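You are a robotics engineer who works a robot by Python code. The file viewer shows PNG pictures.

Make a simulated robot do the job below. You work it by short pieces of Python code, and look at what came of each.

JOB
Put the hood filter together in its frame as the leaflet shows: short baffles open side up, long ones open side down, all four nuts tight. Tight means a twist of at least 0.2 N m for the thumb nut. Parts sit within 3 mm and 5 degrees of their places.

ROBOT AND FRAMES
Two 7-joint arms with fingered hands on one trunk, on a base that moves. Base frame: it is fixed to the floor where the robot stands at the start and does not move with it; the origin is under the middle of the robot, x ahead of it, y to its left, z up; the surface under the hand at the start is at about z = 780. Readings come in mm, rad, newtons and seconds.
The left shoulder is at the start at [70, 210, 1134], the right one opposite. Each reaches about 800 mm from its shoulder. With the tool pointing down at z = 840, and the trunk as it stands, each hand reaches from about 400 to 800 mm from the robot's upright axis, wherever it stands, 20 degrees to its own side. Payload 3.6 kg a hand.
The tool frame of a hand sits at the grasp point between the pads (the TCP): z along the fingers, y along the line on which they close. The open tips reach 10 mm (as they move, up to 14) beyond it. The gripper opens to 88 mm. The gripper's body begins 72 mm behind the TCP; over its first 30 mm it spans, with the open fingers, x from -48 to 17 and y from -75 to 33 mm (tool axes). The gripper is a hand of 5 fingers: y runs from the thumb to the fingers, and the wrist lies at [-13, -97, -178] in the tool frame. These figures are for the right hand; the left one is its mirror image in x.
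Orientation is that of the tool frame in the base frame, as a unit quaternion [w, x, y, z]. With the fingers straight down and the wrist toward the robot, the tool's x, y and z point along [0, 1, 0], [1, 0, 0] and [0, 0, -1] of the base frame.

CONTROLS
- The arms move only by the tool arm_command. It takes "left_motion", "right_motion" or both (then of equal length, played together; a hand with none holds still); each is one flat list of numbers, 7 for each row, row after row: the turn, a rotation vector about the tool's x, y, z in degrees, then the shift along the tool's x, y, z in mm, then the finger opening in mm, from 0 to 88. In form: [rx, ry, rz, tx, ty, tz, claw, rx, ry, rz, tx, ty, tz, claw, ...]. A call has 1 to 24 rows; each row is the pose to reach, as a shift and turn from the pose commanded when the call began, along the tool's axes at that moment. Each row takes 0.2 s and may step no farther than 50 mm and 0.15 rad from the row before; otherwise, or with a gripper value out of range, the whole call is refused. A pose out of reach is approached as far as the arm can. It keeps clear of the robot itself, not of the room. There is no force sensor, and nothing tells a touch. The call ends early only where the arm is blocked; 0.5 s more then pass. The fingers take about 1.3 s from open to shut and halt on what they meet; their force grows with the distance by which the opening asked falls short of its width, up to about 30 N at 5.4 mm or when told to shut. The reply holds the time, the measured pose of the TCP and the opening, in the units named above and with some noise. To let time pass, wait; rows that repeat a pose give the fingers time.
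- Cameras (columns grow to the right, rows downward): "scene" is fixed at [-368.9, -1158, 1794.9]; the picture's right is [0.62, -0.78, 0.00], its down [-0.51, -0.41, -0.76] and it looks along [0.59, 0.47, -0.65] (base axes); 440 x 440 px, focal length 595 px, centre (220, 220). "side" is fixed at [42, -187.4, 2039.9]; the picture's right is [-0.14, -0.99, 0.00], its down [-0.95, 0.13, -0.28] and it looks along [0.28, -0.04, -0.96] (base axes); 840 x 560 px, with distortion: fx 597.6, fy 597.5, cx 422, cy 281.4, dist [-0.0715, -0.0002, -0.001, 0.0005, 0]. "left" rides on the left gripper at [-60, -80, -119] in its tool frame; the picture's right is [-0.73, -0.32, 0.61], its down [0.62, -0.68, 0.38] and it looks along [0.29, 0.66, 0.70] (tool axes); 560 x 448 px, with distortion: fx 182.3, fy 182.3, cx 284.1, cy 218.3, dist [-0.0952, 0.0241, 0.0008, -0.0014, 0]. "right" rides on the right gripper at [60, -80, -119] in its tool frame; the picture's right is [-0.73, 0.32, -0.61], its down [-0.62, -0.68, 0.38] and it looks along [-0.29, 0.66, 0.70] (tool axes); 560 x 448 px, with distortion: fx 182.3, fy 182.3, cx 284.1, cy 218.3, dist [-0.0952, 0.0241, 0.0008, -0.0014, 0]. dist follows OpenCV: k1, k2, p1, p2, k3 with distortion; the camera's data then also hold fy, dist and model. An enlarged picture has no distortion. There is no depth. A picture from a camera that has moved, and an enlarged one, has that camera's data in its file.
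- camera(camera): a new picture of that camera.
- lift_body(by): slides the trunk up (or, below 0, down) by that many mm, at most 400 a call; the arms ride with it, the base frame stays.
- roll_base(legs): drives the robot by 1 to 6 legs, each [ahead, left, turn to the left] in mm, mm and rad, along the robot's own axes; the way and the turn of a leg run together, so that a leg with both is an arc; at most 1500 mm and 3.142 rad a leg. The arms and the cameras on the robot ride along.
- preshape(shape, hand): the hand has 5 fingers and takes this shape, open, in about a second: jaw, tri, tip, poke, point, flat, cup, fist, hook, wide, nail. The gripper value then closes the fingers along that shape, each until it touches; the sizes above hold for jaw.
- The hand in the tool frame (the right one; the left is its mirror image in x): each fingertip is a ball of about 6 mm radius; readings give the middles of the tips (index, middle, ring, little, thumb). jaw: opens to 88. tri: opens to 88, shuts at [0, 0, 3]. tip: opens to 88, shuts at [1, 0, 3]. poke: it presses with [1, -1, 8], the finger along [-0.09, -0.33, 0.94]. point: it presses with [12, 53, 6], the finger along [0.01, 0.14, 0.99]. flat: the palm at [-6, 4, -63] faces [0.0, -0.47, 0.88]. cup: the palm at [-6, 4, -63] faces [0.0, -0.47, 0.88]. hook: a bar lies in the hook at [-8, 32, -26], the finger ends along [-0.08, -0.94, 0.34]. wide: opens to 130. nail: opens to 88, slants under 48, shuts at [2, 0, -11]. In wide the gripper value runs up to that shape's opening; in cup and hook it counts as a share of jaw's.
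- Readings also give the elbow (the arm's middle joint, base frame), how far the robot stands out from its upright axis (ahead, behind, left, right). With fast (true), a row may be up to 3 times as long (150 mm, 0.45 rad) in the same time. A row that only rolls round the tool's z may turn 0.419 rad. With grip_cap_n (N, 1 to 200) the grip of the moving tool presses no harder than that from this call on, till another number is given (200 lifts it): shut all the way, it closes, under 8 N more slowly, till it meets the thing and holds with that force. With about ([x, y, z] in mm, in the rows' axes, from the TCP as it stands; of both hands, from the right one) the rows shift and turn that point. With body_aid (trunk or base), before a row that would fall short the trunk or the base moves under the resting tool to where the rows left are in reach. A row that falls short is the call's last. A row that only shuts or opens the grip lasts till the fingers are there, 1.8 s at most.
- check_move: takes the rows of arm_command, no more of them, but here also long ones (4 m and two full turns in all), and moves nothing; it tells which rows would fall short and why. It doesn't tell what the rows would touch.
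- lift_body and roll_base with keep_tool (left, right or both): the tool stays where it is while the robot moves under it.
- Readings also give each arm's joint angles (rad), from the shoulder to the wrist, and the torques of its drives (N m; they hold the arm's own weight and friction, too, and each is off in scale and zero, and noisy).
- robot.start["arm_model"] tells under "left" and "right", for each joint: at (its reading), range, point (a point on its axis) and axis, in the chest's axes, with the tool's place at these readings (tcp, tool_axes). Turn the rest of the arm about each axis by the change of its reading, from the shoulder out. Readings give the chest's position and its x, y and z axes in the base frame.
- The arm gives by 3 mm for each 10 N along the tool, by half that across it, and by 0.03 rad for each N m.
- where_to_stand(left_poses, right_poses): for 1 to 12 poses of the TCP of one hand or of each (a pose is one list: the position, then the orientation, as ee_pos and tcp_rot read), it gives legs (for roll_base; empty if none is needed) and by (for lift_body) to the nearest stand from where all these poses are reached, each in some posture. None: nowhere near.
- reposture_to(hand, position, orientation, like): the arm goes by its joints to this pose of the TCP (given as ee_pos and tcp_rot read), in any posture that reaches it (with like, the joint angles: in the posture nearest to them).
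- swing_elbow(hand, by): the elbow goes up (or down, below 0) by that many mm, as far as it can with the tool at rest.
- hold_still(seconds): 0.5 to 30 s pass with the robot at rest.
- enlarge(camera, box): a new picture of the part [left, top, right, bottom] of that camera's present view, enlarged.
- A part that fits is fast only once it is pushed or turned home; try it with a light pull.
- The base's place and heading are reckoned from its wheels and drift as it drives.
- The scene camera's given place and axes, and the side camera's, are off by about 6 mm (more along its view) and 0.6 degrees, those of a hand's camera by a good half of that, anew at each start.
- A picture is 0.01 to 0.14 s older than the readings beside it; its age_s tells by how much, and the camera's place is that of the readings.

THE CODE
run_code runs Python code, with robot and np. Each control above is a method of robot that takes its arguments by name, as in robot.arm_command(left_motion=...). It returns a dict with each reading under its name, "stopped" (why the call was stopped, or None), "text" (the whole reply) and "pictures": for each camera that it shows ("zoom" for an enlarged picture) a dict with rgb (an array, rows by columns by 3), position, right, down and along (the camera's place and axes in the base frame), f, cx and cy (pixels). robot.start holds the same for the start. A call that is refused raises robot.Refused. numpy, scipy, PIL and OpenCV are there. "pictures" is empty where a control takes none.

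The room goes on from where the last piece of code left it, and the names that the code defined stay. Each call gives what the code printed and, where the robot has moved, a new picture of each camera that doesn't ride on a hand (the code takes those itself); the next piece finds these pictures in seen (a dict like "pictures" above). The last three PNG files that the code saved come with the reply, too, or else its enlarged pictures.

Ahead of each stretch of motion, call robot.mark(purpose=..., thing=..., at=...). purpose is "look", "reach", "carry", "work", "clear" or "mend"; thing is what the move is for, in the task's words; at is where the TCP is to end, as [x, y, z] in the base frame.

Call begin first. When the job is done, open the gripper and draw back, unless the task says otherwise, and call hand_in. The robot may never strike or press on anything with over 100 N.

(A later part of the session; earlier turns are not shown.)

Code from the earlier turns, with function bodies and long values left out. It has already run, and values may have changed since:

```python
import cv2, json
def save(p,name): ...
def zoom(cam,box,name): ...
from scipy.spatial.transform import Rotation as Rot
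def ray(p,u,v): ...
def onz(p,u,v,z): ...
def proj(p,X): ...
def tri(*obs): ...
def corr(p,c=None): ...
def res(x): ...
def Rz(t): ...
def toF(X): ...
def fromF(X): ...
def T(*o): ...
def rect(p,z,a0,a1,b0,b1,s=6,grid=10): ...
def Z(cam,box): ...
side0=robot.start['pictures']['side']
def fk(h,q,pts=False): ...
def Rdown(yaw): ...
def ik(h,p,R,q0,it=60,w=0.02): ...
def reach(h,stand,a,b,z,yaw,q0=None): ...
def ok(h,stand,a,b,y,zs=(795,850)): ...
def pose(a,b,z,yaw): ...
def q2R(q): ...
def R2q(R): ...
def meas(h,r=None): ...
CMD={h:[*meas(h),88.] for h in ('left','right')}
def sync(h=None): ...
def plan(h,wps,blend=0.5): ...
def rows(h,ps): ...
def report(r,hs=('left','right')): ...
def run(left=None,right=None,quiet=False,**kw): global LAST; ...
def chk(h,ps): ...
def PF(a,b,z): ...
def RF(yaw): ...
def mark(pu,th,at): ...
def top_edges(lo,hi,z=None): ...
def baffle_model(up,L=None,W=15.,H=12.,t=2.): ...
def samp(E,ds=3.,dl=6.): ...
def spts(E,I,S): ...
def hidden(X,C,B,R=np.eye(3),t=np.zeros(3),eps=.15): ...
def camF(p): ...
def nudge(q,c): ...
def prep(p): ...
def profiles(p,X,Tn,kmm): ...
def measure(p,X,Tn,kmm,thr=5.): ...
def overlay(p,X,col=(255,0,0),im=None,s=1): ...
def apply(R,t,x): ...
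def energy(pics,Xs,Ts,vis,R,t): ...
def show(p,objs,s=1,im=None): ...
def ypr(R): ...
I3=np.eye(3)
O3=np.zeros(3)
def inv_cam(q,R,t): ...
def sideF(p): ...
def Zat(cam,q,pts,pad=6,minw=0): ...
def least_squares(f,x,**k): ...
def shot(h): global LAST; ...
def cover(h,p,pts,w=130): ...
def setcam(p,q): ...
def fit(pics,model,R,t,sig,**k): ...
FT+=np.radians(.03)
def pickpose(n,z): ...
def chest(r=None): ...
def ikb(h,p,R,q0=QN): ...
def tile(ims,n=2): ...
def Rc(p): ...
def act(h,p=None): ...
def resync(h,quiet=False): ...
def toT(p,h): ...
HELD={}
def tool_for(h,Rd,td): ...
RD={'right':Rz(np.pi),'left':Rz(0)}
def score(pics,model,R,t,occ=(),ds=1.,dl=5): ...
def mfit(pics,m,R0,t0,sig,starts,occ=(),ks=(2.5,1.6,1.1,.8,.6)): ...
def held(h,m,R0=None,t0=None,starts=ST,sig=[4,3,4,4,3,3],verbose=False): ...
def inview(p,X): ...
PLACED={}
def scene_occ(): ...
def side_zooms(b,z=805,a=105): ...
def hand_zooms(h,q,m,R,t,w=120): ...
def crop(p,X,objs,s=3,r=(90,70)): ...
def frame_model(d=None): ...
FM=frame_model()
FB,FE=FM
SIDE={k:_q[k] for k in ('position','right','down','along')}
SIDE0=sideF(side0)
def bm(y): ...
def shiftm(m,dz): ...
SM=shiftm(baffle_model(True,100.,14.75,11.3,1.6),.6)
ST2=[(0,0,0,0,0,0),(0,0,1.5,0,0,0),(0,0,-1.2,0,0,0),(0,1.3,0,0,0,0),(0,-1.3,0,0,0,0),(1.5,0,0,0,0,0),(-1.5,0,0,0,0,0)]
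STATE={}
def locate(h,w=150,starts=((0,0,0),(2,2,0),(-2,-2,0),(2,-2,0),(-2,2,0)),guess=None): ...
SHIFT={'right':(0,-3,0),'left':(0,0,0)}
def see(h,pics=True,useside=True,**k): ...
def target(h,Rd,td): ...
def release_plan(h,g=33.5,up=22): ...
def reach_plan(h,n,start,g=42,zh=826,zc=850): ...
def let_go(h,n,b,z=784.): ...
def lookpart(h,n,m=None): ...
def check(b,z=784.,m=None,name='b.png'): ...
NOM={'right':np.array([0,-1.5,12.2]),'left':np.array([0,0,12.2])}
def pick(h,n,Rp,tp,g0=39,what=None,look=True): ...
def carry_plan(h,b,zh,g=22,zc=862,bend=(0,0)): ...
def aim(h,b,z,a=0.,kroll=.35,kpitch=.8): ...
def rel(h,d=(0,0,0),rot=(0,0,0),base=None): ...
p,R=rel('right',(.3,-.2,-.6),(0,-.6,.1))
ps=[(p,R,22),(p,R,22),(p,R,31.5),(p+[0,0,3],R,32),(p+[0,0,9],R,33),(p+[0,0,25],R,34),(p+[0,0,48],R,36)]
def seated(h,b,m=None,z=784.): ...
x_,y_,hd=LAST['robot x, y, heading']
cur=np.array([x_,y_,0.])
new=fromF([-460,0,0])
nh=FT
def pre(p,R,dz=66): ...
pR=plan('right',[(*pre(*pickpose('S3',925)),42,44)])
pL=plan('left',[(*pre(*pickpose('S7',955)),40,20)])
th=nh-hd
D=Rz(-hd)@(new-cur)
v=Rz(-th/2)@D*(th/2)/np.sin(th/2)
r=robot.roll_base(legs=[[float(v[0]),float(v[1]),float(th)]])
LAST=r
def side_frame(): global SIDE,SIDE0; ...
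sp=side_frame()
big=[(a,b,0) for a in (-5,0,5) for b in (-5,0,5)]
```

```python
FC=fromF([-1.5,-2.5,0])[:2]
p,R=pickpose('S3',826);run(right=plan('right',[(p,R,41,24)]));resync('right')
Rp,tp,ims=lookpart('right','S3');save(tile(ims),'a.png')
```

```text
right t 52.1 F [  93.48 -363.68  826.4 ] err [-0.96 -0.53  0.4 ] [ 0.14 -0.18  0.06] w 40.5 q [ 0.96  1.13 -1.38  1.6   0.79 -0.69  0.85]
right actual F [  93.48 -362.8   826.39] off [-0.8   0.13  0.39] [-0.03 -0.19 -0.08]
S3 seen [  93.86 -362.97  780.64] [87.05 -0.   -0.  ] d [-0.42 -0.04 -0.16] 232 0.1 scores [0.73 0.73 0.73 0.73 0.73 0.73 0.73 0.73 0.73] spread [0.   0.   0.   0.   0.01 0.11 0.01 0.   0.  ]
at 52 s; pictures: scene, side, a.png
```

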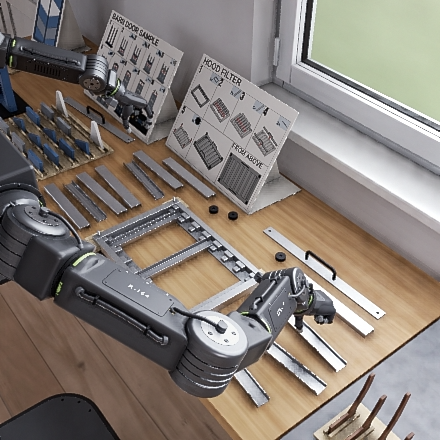

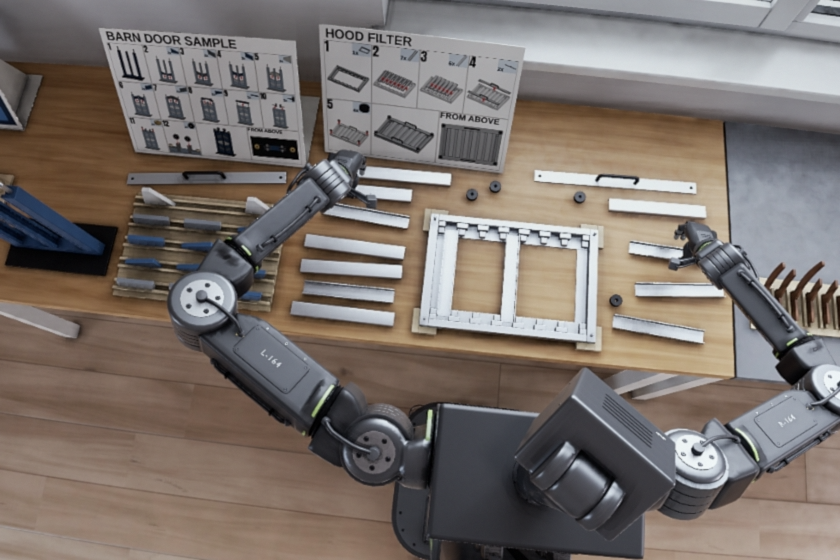

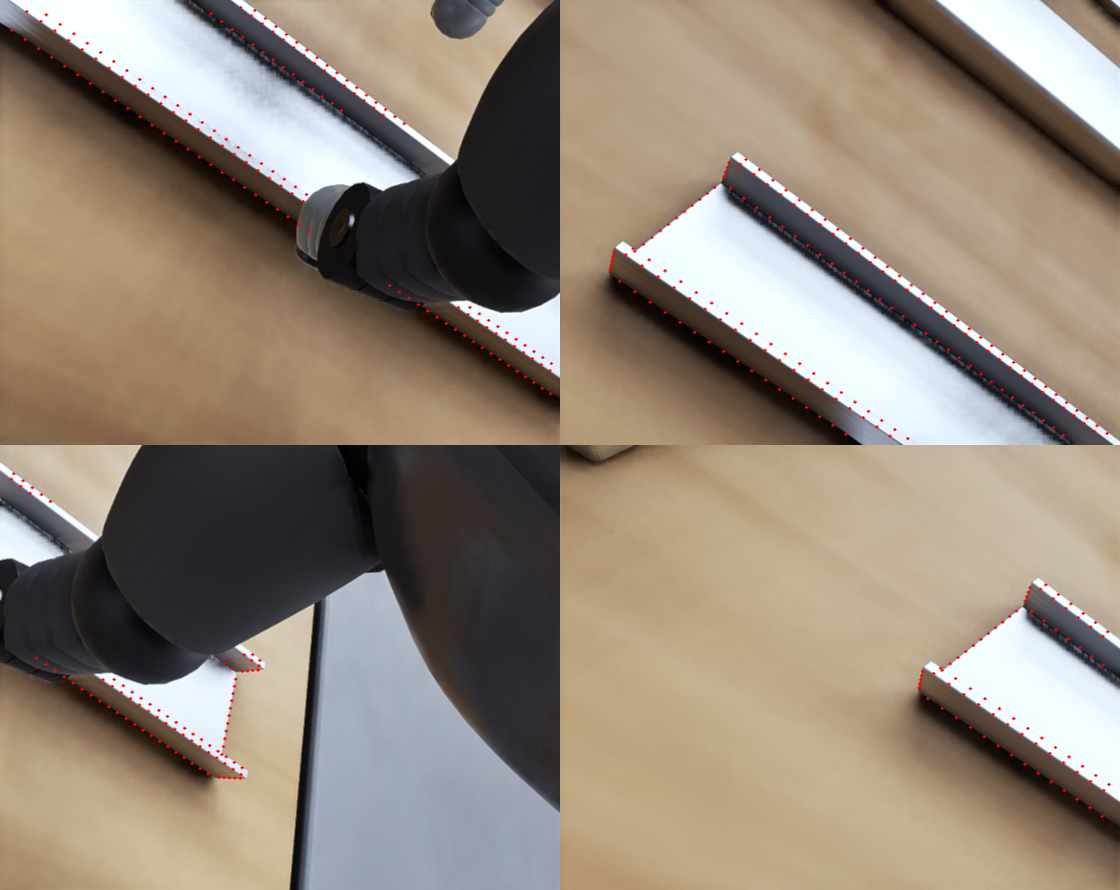

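```python
NOM['right'][1]=-.8
pick('right','S3',Rp,tp)
assert 19<LAST['right_gripper_width']<29 and abs(HELD['right'][1][2]-12)<2.5
ps=carry_plan('right',-138,807)
mark('carry','short baffle',tool_for('right',RD['right'],[0,-138,789])[0])
run(right=ps);resync('right');print(LAST['right_fingertips']);see('right')
```

```text
right t 54.7 F [  94.89 -361.89  794.6 ] err [0.49 1.03 1.76] [-0.07  0.09 -0.08] w 22.1 q [ 0.9   1.08 -1.39  1.51  0.74 -0.63  0.87]
[[7.0, 18.8, 3.2], [-7.4, 19.3, 3.5], [-20.4, -6.2, -51.7], [-29.4, -6.6, -56.0], [0.0, -18.7, 1.9]]
in hand 0.711 [-0.61 -0.71 11.91] rot [ 0.15  0.03 -0.67] 203 0.09
in hand 0.711 [-0.87 -1.02 11.57] rot [ 0.69  0.32 -0.86] 197 0.09
in hand 0.711 [-0.61 -0.69 11.91] rot [ 0.11  0.02 -0.67] 203 0.09
right t 58.8 F [  -2.45 -140.83  818.8 ] err [-0.93 -0.3  -0.11] [-0.14  0.06  0.22] w 24.9 q [ 1.04  0.87 -1.49  1.67  1.75 -0.85 -1.01]
right actual F [   0.01 -138.58  818.93] off [1.63 1.74 0.02] [-0.1   0.07  0.  ]
[[7.0, 18.8, 3.2], [-7.6, 18.3, 3.3], [-21.1, -3.4, -54.8], [-31.4, -5.0, -59.9], [0.2, -20.1, 1.8]]
frame: scores [0.66 0.6  0.6  0.58 0.5 ] shift [ 0.81 -0.32 -0.29] rot [ 0.05  0.1  -0.26] 877 0.15
part [   0.75 -139.73  807.46] rot [-0.57  1.17  0.2 ] | hand [-0.98 -1.49 11.87] [ 0.57  1.23 -0.61] | scores [0.63 0.63 0.63 0.63 0.63 0.63 0.47] spread [0.   0.01 0.01 0.01 0.01 0.01 0.63] 495 0.13
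at 59 s; pictures: scene, side, c.png, a.png
```

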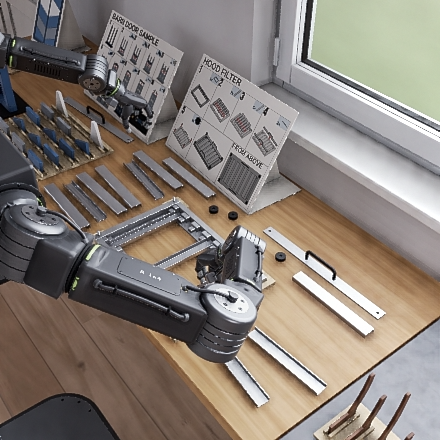

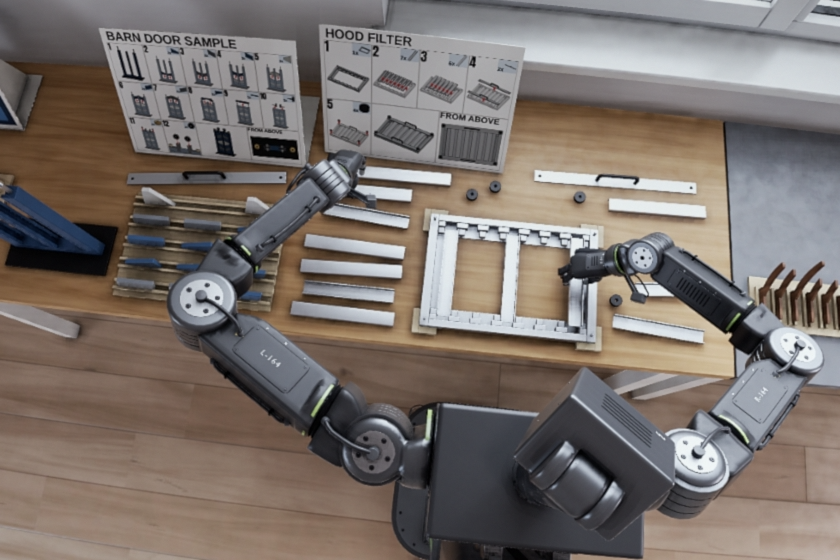

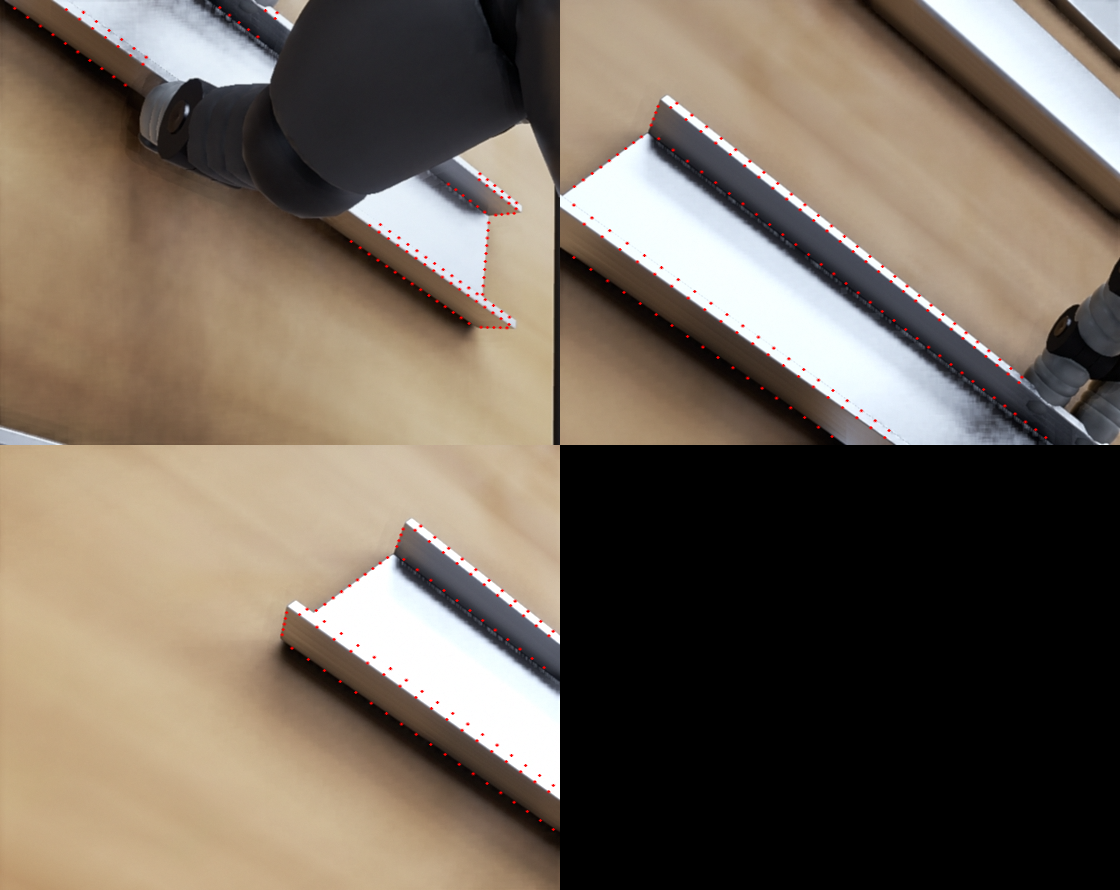

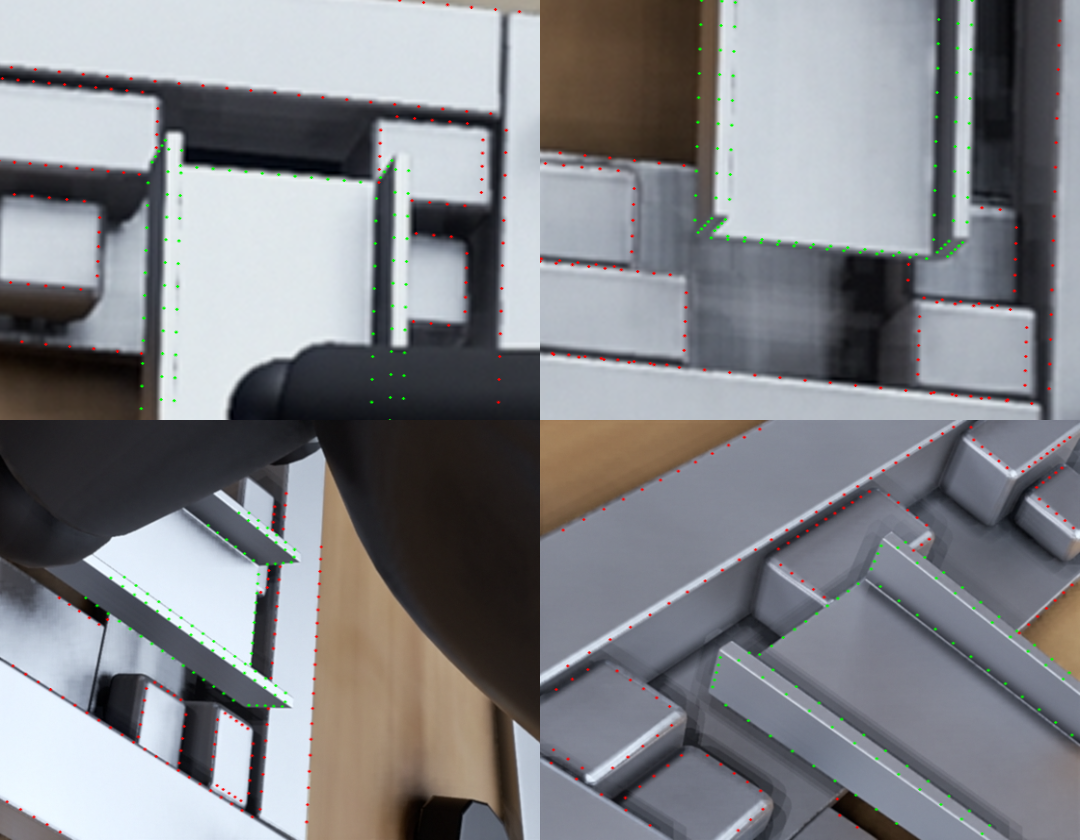

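```python
SHIFT['right']=(0.3,-1.3,0)
def lower1(h,b,z1=803.,z2=796.5,a=0.,g=22,**k):
    p1,R=aim(h,b,z1,a,**k);p,R=aim(h,b,z2,a,**k)
    run(**{h:[(p1,R,g),(p1*.85+p*.15,R,g),(p1*.45+p*.55,R,g),(p,R,g)]});return see(h)
lower1('right',-138.)
```

```text
right t 60.2 F [  -2.46 -138.67  807.7 ] err [-1.89 -1.37 -0.26] [ 0.31 -0.04  0.3 ] w 24.4 q [ 1.01  0.86 -1.49  1.65  1.74 -0.82 -1.04]
frame: scores [0.67 0.67 0.67 0.63 0.62] shift [-0.8  -1.46 -1.  ] rot [ 0.03  0.21 -0.05] 683 0.14
part [   0.44 -138.11  795.92] rot [ 0.27 -0.86  0.19] | hand [-0.99 -1.46 11.92] [ 0.2   0.15 -0.62] | scores [0.63 0.63 0.63 0.63 0.63 0.63 0.63] spread [0.   0.01 0.   0.   0.01 0.01 0.03] 509 0.12
at 60 s; pictures: scene, side, a.png
```

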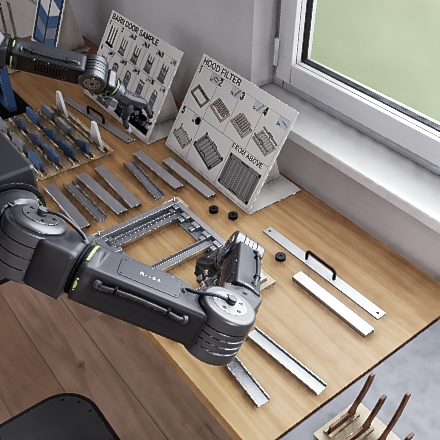

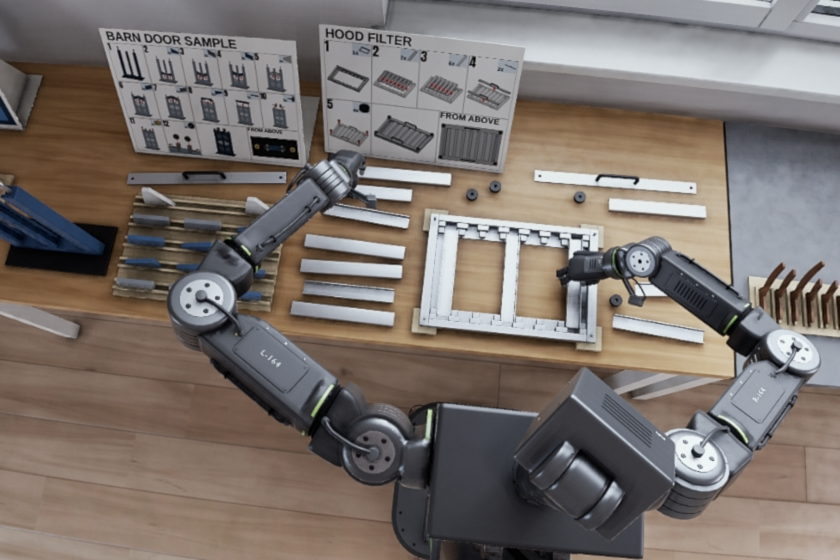

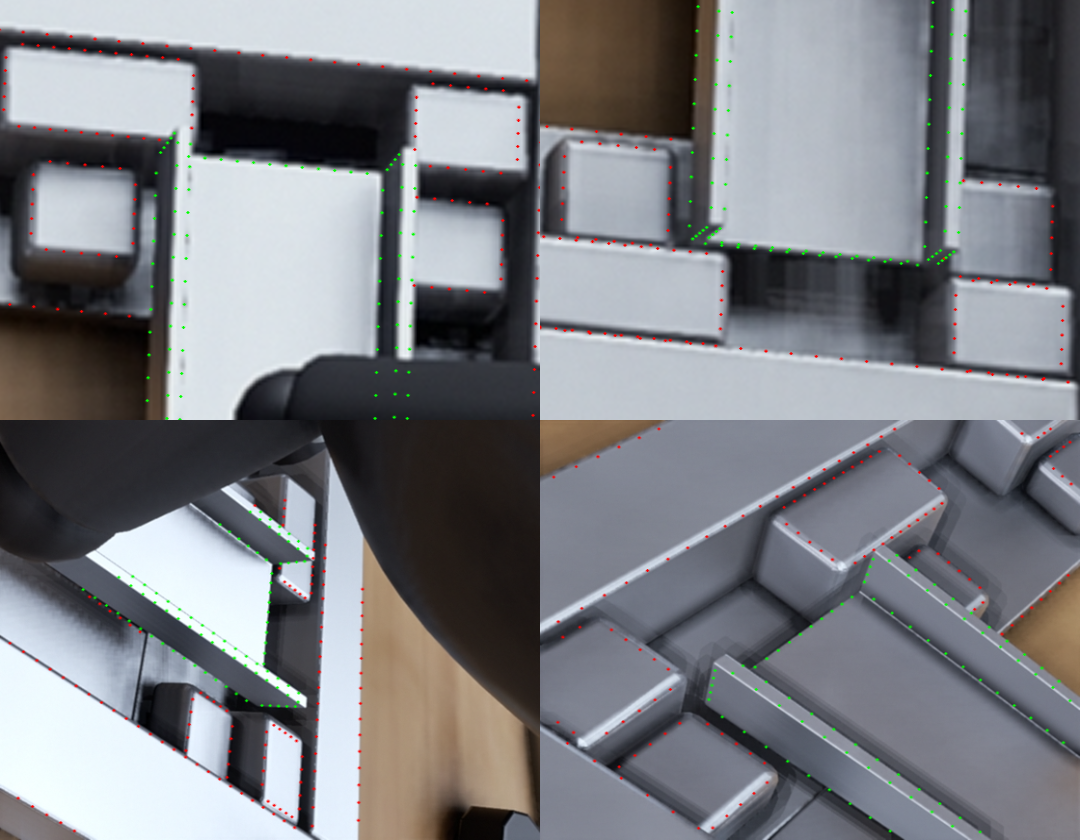

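```python
def lower2(h,b,z,a=0.,g=22,**k):
    S_=STATE[h];z0=S_['tb'][2];k.setdefault('kroll',0);k.setdefault('kpitch',.6)
    p1,R=aim(h,b,z0-.3,a,**k);p,R=aim(h,b,z,a,**k)
    run(**{h:[(p1,R,g),(p1*.55+p*.45,R,g),(p,R,g)]});print(LAST[h+'_joint torques']);return see(h)
print(LAST['right_joint torques'])
lower2('right',-137.9,789.)
```

```text
[10.42, 2.94, 3.74, 1.31, 0.28, 0.2, -0.01]
right t 61.4 F [  -2.2  -138.92  799.8 ] err [-1.43 -1.95 -1.25] [0.18 0.27 0.15] w 23.7 q [ 1.    0.85 -1.49  1.63  1.74 -0.82 -1.04]
[10.57, 2.25, 3.76, 1.21, 0.34, 0.21, -0.01]
frame: scores [0.66 0.66 0.66 0.63 0.63] shift [ 0.22 -0.37 -0.85] rot [ 0.01  0.16 -0.11] 769 0.15
part [  -0.31 -137.74  788.66] rot [ 0.34  1.31 -0.02] | hand [-1.11 -1.35 12.19] [ 0.03  1.53 -0.91] | scores [0.62 0.62 0.62 0.62 0.62 0.62 0.53] spread [0.   0.01 0.01 0.01 0.01 0.01 0.72] 482 0.14
at 61 s; pictures: scene, side, a.png
```

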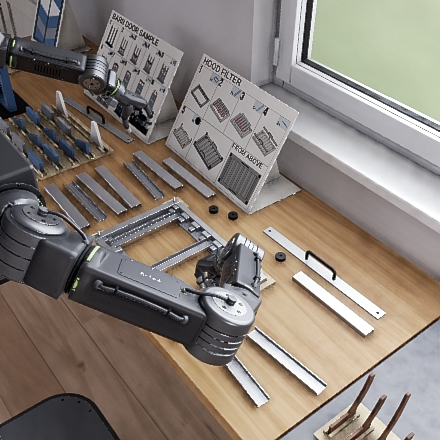

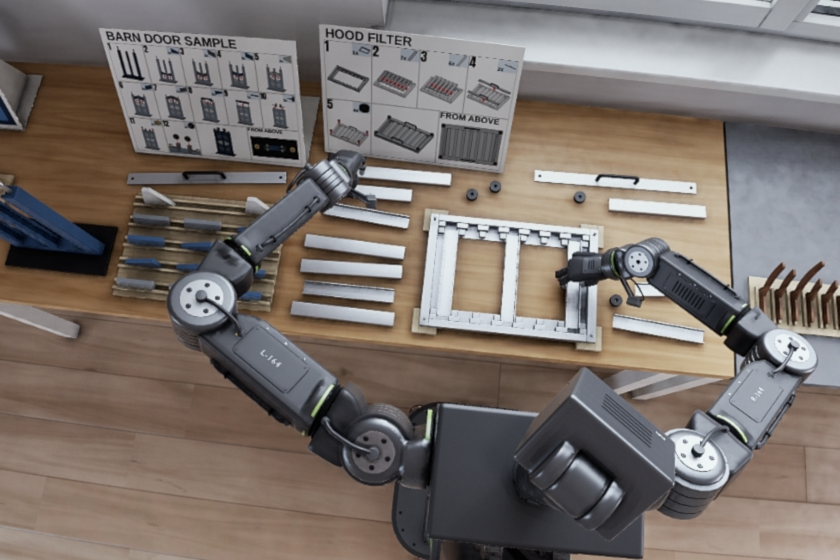

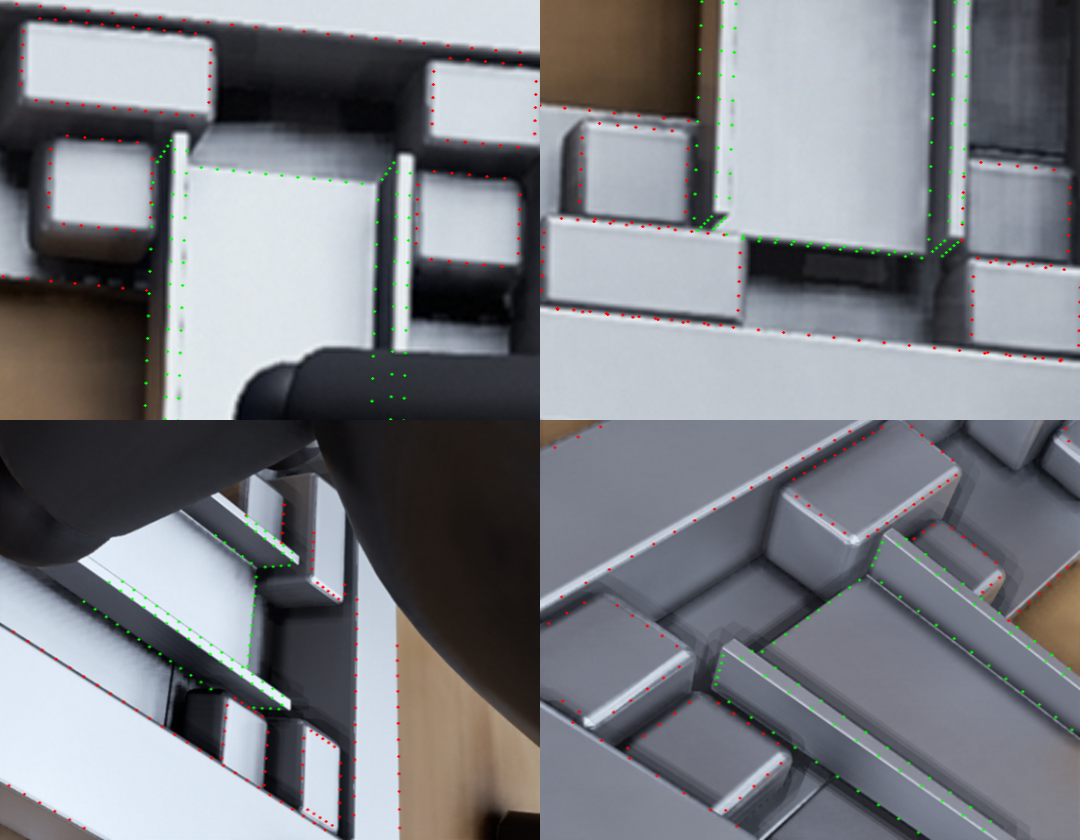

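```python
def release_plan(h,g=32,up=24):
    p0,R0,_=CMD[h];return [(p0,R0,g),(p0+[0,0,3],R0,g),(p0+[0,0,10],R0,g+.5),(p0+[0,0,up],R0,g+2)]
def release_and_reach(h,n,b,nxt,z=784.,g=32,gn=41):
    what=lambda n:'short baffle' if n[0]=='S' else 'long baffle'
    rp=release_plan(h,g);ps=reach_plan(h,nxt,rp[-1],g=gn)
    mark('clear',what(n),rp[-1][0]);run(**{h:rp[:3]},quiet=True);let_go(h,n,b,z)
    mark('reach',what(nxt),pickpose(nxt,792)[0]);run(**{h:rp[3:]+ps});resync(h)
release_and_reach('right','S3',-138,'S2')
Rp,tp,ims=lookpart('right','S2');save(tile(ims),'a.png');check(-138)
```

```text
right t 66.4 F [   8.05 -378.08  825.9 ] err [-2.5  -0.76 -0.1 ] [ 0.15 -0.17  0.2 ] w 39.3 q [ 0.83  1.38 -1.4   1.85  0.75 -0.54  0.81]
right actual F [   9.59 -378.32  825.54] off [-0.71 -1.58 -0.46] [ 0.22 -0.02  0.16]
S2 seen [  10.62 -377.    779.99] [94.97 -0.   -0.  ] d [ 0.32 -0.27 -0.81] 217 0.11 scores [0.73 0.73 0.73 0.73 0.73 0.73 0.73 0.73 0.73] spread [0.   0.01 0.01 0.01 0.   0.   0.01 0.   0.  ]
lies at [   0.18 -137.76  784.  ] [ 0.04  0.   -0.  ] score 0.67 0.13
at 66 s; pictures: scene, side, a.png, b.png
```

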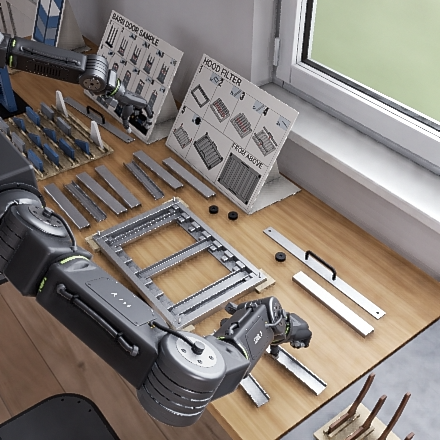

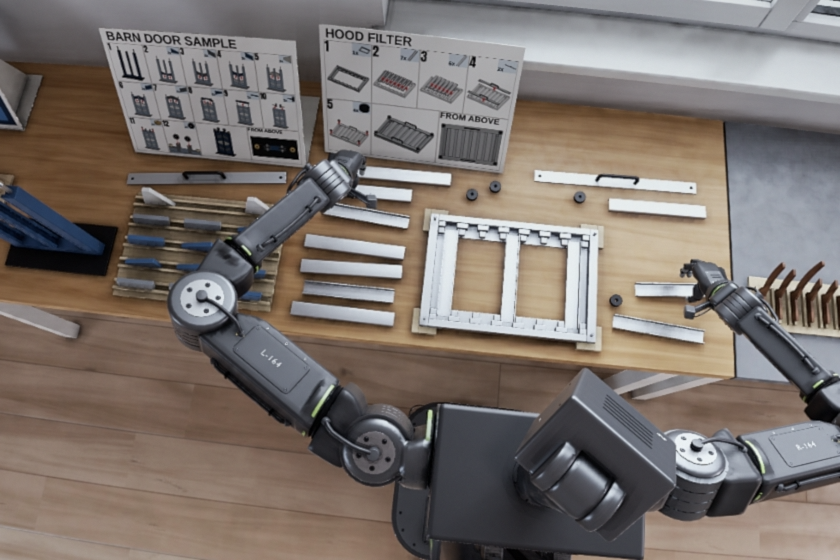

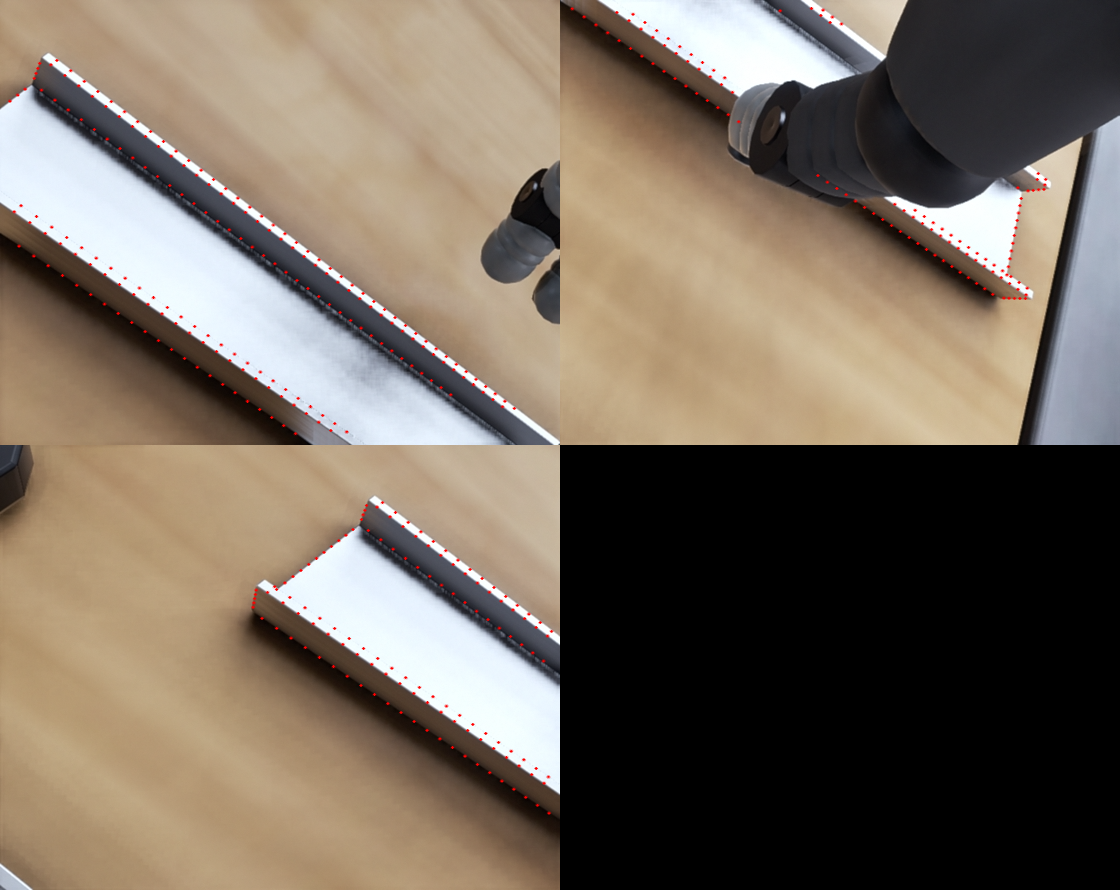

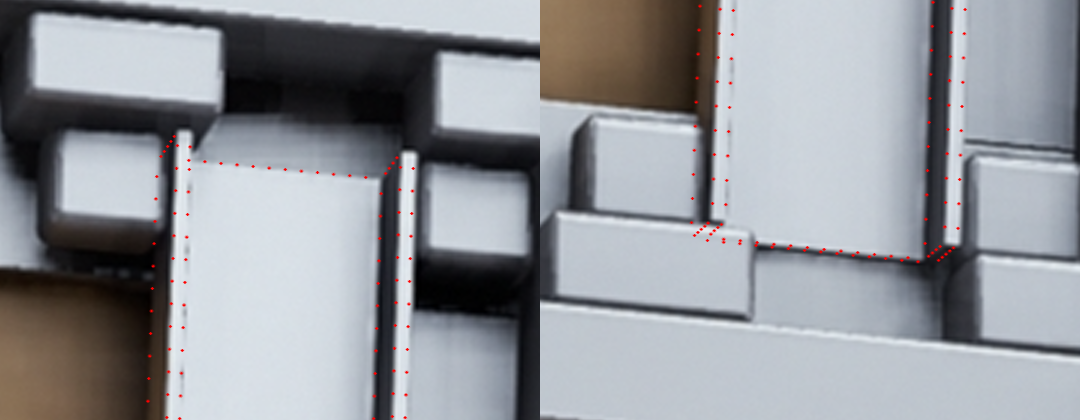

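```python
def pick_and_carry(h,n,b,zh=807,bend=(0,0)):
    pick(h,n,Rp,tp)
    assert 19<LAST[h+'_gripper_width']<29 and abs(HELD[h][1][2]-NOM[h][2])<2.5
    ps=carry_plan(h,b,zh,bend=bend)
    mark('carry','short baffle' if n[0]=='S' else 'long baffle',tool_for(h,RD[h],[0,b,788 if n[0]=='S' else 794])[0])
    run(**{h:ps});resync(h);print(LAST[h+'_fingertips']);return see(h)
pick_and_carry('right','S2',-92)
import os;os.remove('c.png')
```

```text
right t 68.9 F [  10.25 -378.67  792.1 ] err [-1.54 -1.4  -0.09] [ 0.15 -0.17  0.32] w 22.4 q [ 0.86  1.32 -1.5   1.77  0.65 -0.48  0.9 ]
[[6.7, 18.8, 2.6], [-7.4, 18.1, 3.2], [-21.3, -6.2, -51.3], [-30.5, -7.9, -56.1], [0.4, -19.0, 1.7]]
in hand 0.733 [-0.11 -0.99 11.49] rot [ 0.02  0.07 -0.2 ] 205 0.09
in hand 0.733 [-0.12 -1.   11.47] rot [ 0.01  0.09 -0.21] 203 0.09
in hand 0.733 [-0.12 -1.01 11.47] rot [ 0.02  0.09 -0.21] 204 0.09
right t 72.8 F [ -1.38 -92.79 818.1 ] err [-1.63 -0.09 -0.39] [-0.09  0.32 -0.14] w 23.0 q [ 1.07  0.76 -1.54  1.66  1.68 -0.81 -0.88]
right actual F [  0.58 -91.74 817.67] off [ 0.4   0.57 -0.82] [-0.15  0.22 -0.13]
[[7.8, 18.1, 4.5], [-7.8, 18.5, 2.1], [-20.8, -3.2, -55.0], [-30.9, -5.5, -58.7], [1.6, -19.9, 3.0]]
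frame: scores [0.71 0.7  0.7  0.66 0.66] shift [ 0.14 -1.49 -0.32] rot [ 0.05  0.16 -0.1 ] 785 0.14
part [  0.65 -92.33 806.23] rot [-0.4   0.9  -0.56] | hand [-0.11 -2.07 11.86] [0.22 0.91 0.34] | scores [0.64 0.64 0.64 0.64 0.64 0.63 0.53] spread [0.   0.   0.   0.01 0.01 0.16 0.55] 530 0.11
at 73 s; pictures: scene, side, a.png
```

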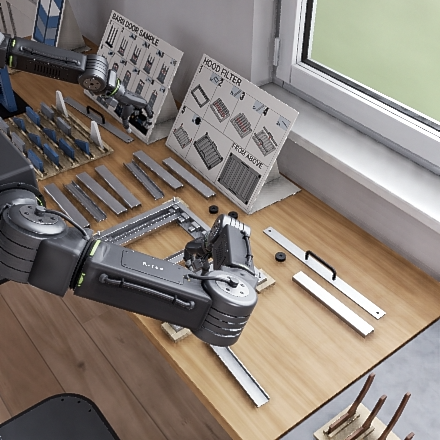

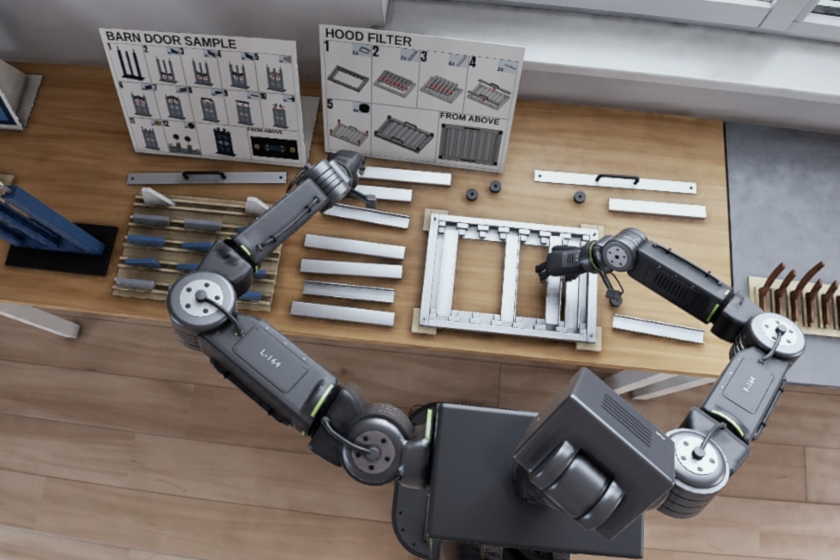

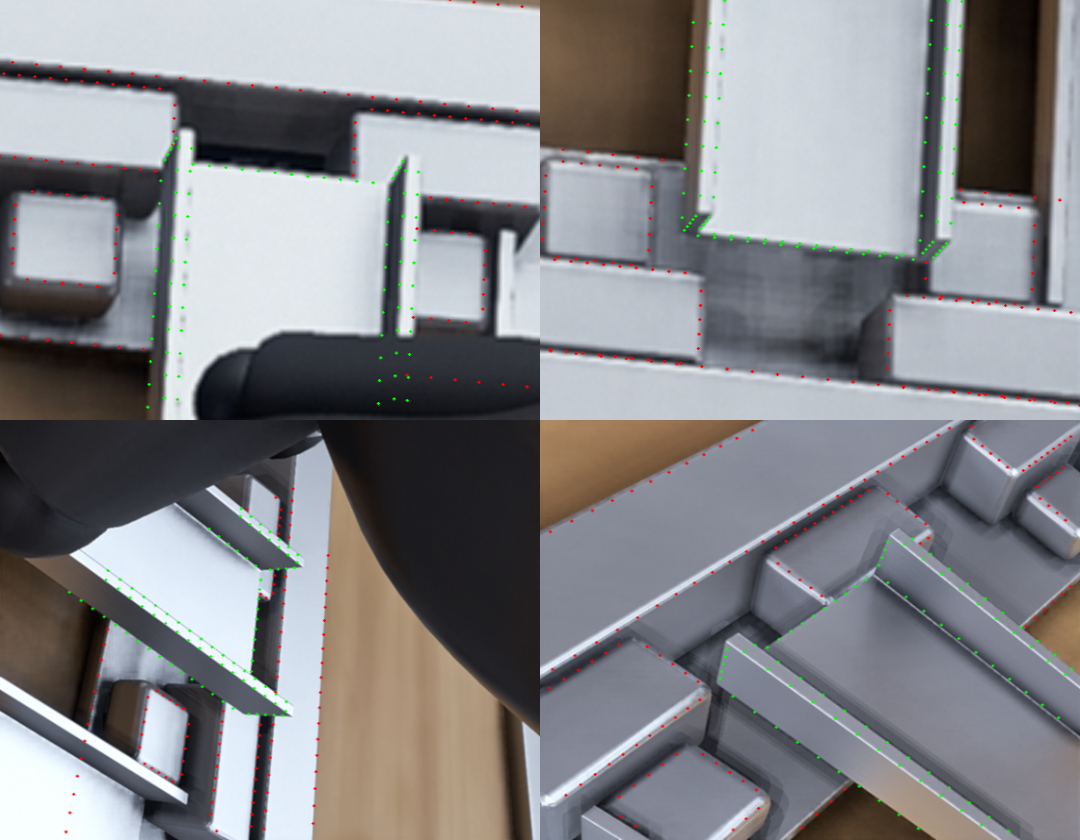

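```python
def aim(h,b,z,a=0.,kroll=.35,kpitch=.4,kyaw=.8):
    S_=STATE[h];rv=Rot.from_matrix(S_['Rb']@RD[h].T).as_rotvec()
    Rd=Rot.from_rotvec([rv[0]*(1-kroll),rv[1]*(1-kpitch),rv[2]*(1-kyaw)]).as_matrix()@RD[h]
    off=Rd@[0,0,4.];return target(h,Rd,np.array([a-off[0],b-off[1],z]))
lower1('right',-92.,z2=797)
```

```text
right t 74.2 F [ -0.96 -92.79 808.6 ] err [-1.05 -1.13  0.15] [0.14 0.08 0.12] w 23.7 q [ 1.05  0.75 -1.54  1.64  1.68 -0.8  -0.91]
frame: scores [0.69 0.69 0.69 0.52 0.51] shift [-1.03 -0.24  0.14] rot [ 0.05  0.21 -0.1 ] 975 0.14
part [  0.25 -91.28 796.98] rot [-0.66  1.42  0.6 ] | hand [ 0.15 -1.86 11.71] [ 0.85  1.72 -0.36] | scores [0.64 0.64 0.64 0.64 0.64 0.64 0.54] spread [0.   0.01 0.01 0.01 0.01 0.01 0.82] 545 0.11
at 74 s; pictures: scene, side, a.png
```

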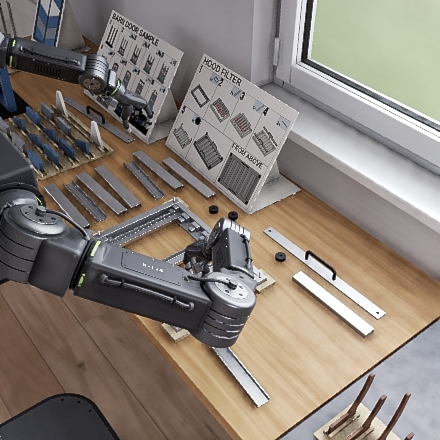

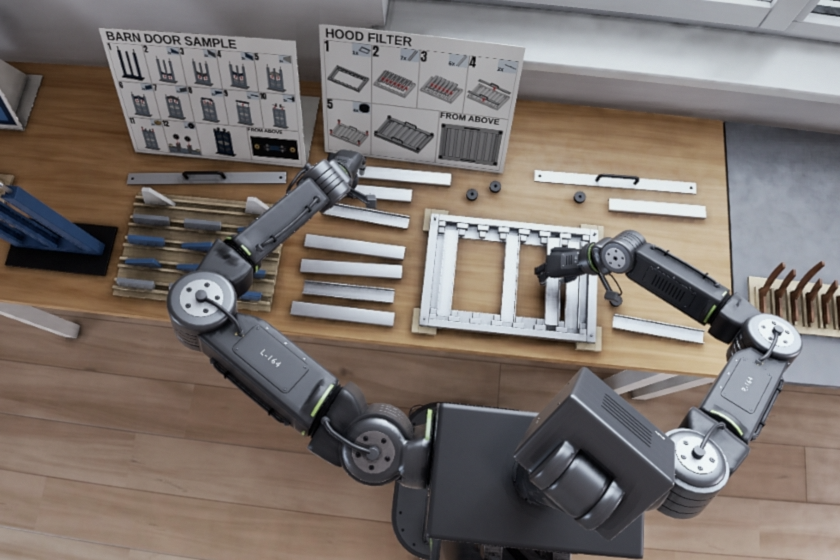

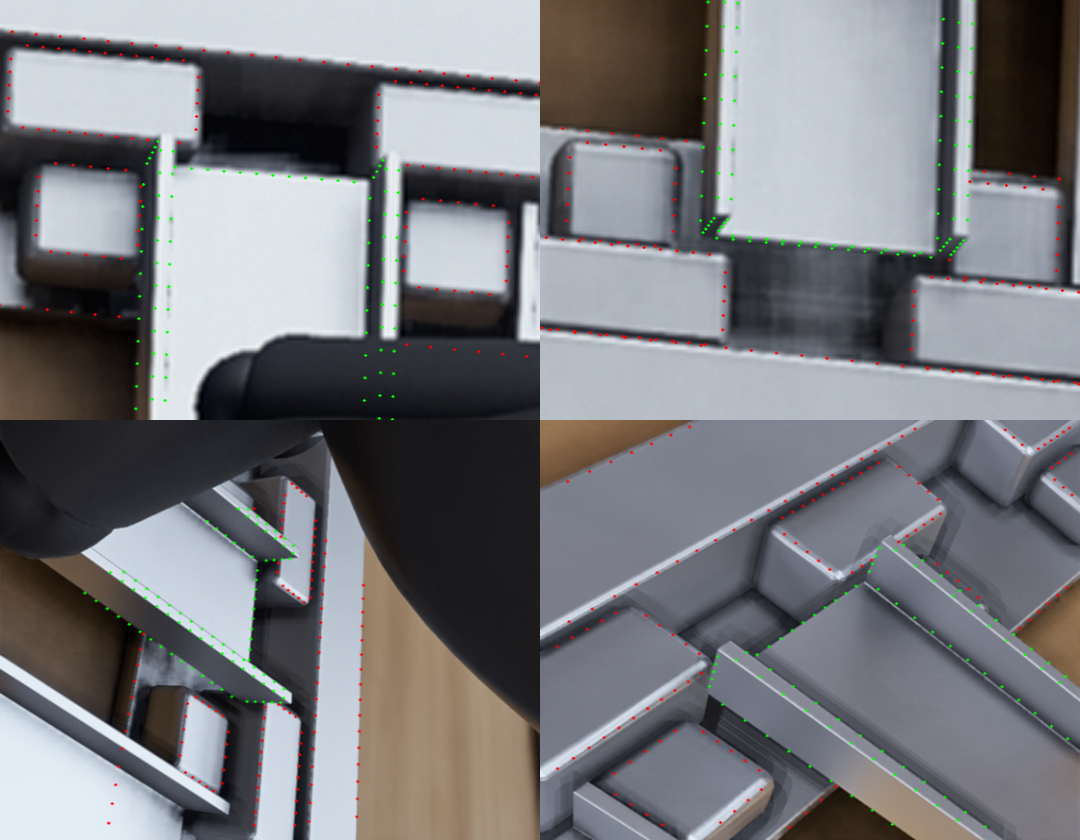

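```python
def lower2(h,b,z,a=0.,g=22,**k):
    S_=STATE[h];z0=S_['tb'][2];k.setdefault('kroll',0)
    p1,R=aim(h,b,z0-.5,a,**k);p,R=aim(h,b,z,a,**k)
    run(**{h:[(p1*(1-s)+p*s,R,g) for s in (0,.2,.42,.7,1)]});print(LAST[h+'_joint torques']);return see(h)
lower2('right',-92.,787.5,kyaw=.45,kpitch=.45)
```

```text
right t 75.9 F [ -1.74 -92.16 799.4 ] err [-1.03  0.33  0.43] [ 0.07 -0.19 -0.07] w 22.5 q [ 1.03  0.75 -1.54  1.63  1.66 -0.78 -0.92]
[10.93, 1.98, 3.68, 1.8, 0.24, 0.26, 0.02]
frame: scores [0.68 0.68 0.68 0.65 0.65] shift [ 0.13 -1.41  0.23] rot [ 0.02  0.08 -0.22] 789 0.14
part [  0.21 -92.17 787.16] rot [-0.34  0.05  0.01] | hand [-0.24 -1.78 11.92] [ 0.39  1.12 -0.1 ] | scores [0.62 0.62 0.61 0.61 0.61 0.61 0.48] spread [0.   0.01 0.01 0.01 0.   0.01 1.65] 458 0.14
at 76 s; pictures: scene, side, a.png
```

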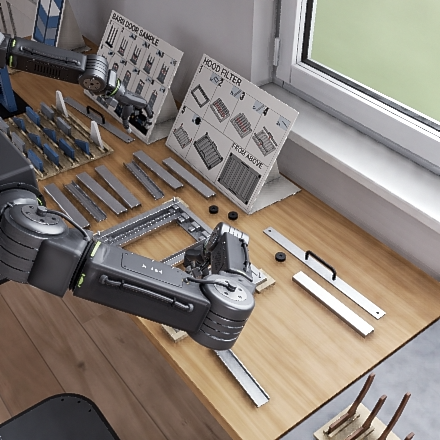

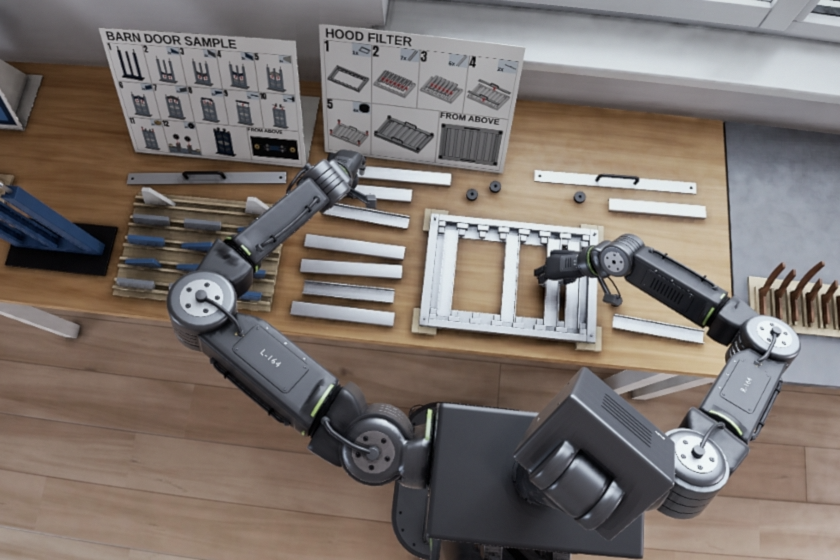

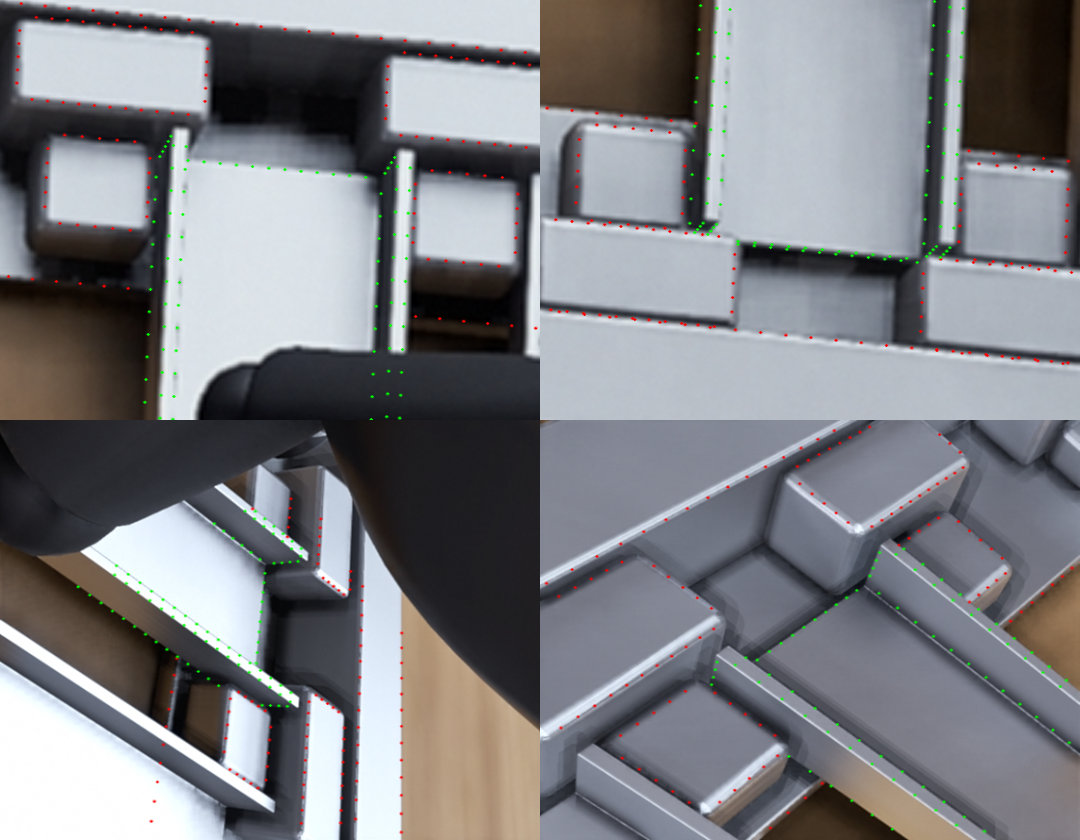

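```python
def release_and_reach(h,n,b,nxt,z=784.,g=32,gn=41,other=None):
    what=lambda n:'short baffle' if n[0]=='S' else 'long baffle'
    rp=release_plan(h,g);ps=reach_plan(h,nxt,rp[-1],g=gn)
    r=robot.check_move(**{h+'_motion':rows(h,(rp+ps)[-24:])});assert 'every row' in r['text'],r['text']
    mark('clear',what(n),rp[-1][0]);run(**{h:rp[:1]},quiet=True);let_go(h,n,b,z)
    mark('reach',what(nxt),pickpose(nxt,792)[0]);M={h:rp[1:]+ps};M.update(other or {});run(**M)
    for k in M: resync(k)
release_and_reach('right','S2',-92,'S1')
Rp,tp,ims=lookpart('right','S1');save(tile(ims),'a.png');check(-92)
```

```text
right t 81.6 F [ -82.68 -329.41  827.2 ] err [-0.04 -0.79  1.2 ] [ 0.29 -0.21  0.07] w 39.7 q [ 0.66  1.5  -1.42  2.25  0.23 -0.81  1.46]
right actual F [ -82.55 -329.47  825.71] off [ 0.28 -0.84 -0.29] [ 0.21 -0.12 -0.01]
S1 seen [ -82.89 -328.98  779.52] [85.22 -0.   -0.  ] d [-0.06 -0.34 -1.28] 187 0.11 scores [0.71 0.71 0.71 0.71 0.71 0.71 0.69 0.66 0.59] spread [0.   0.01 0.   0.01 0.01 0.01 0.16 0.23 1.7 ]
lies at [  0.31 -92.25 784.  ] [ 0.01  0.   -0.  ] score 0.72 0.18
at 82 s; pictures: scene, side, a.png, b.png
```

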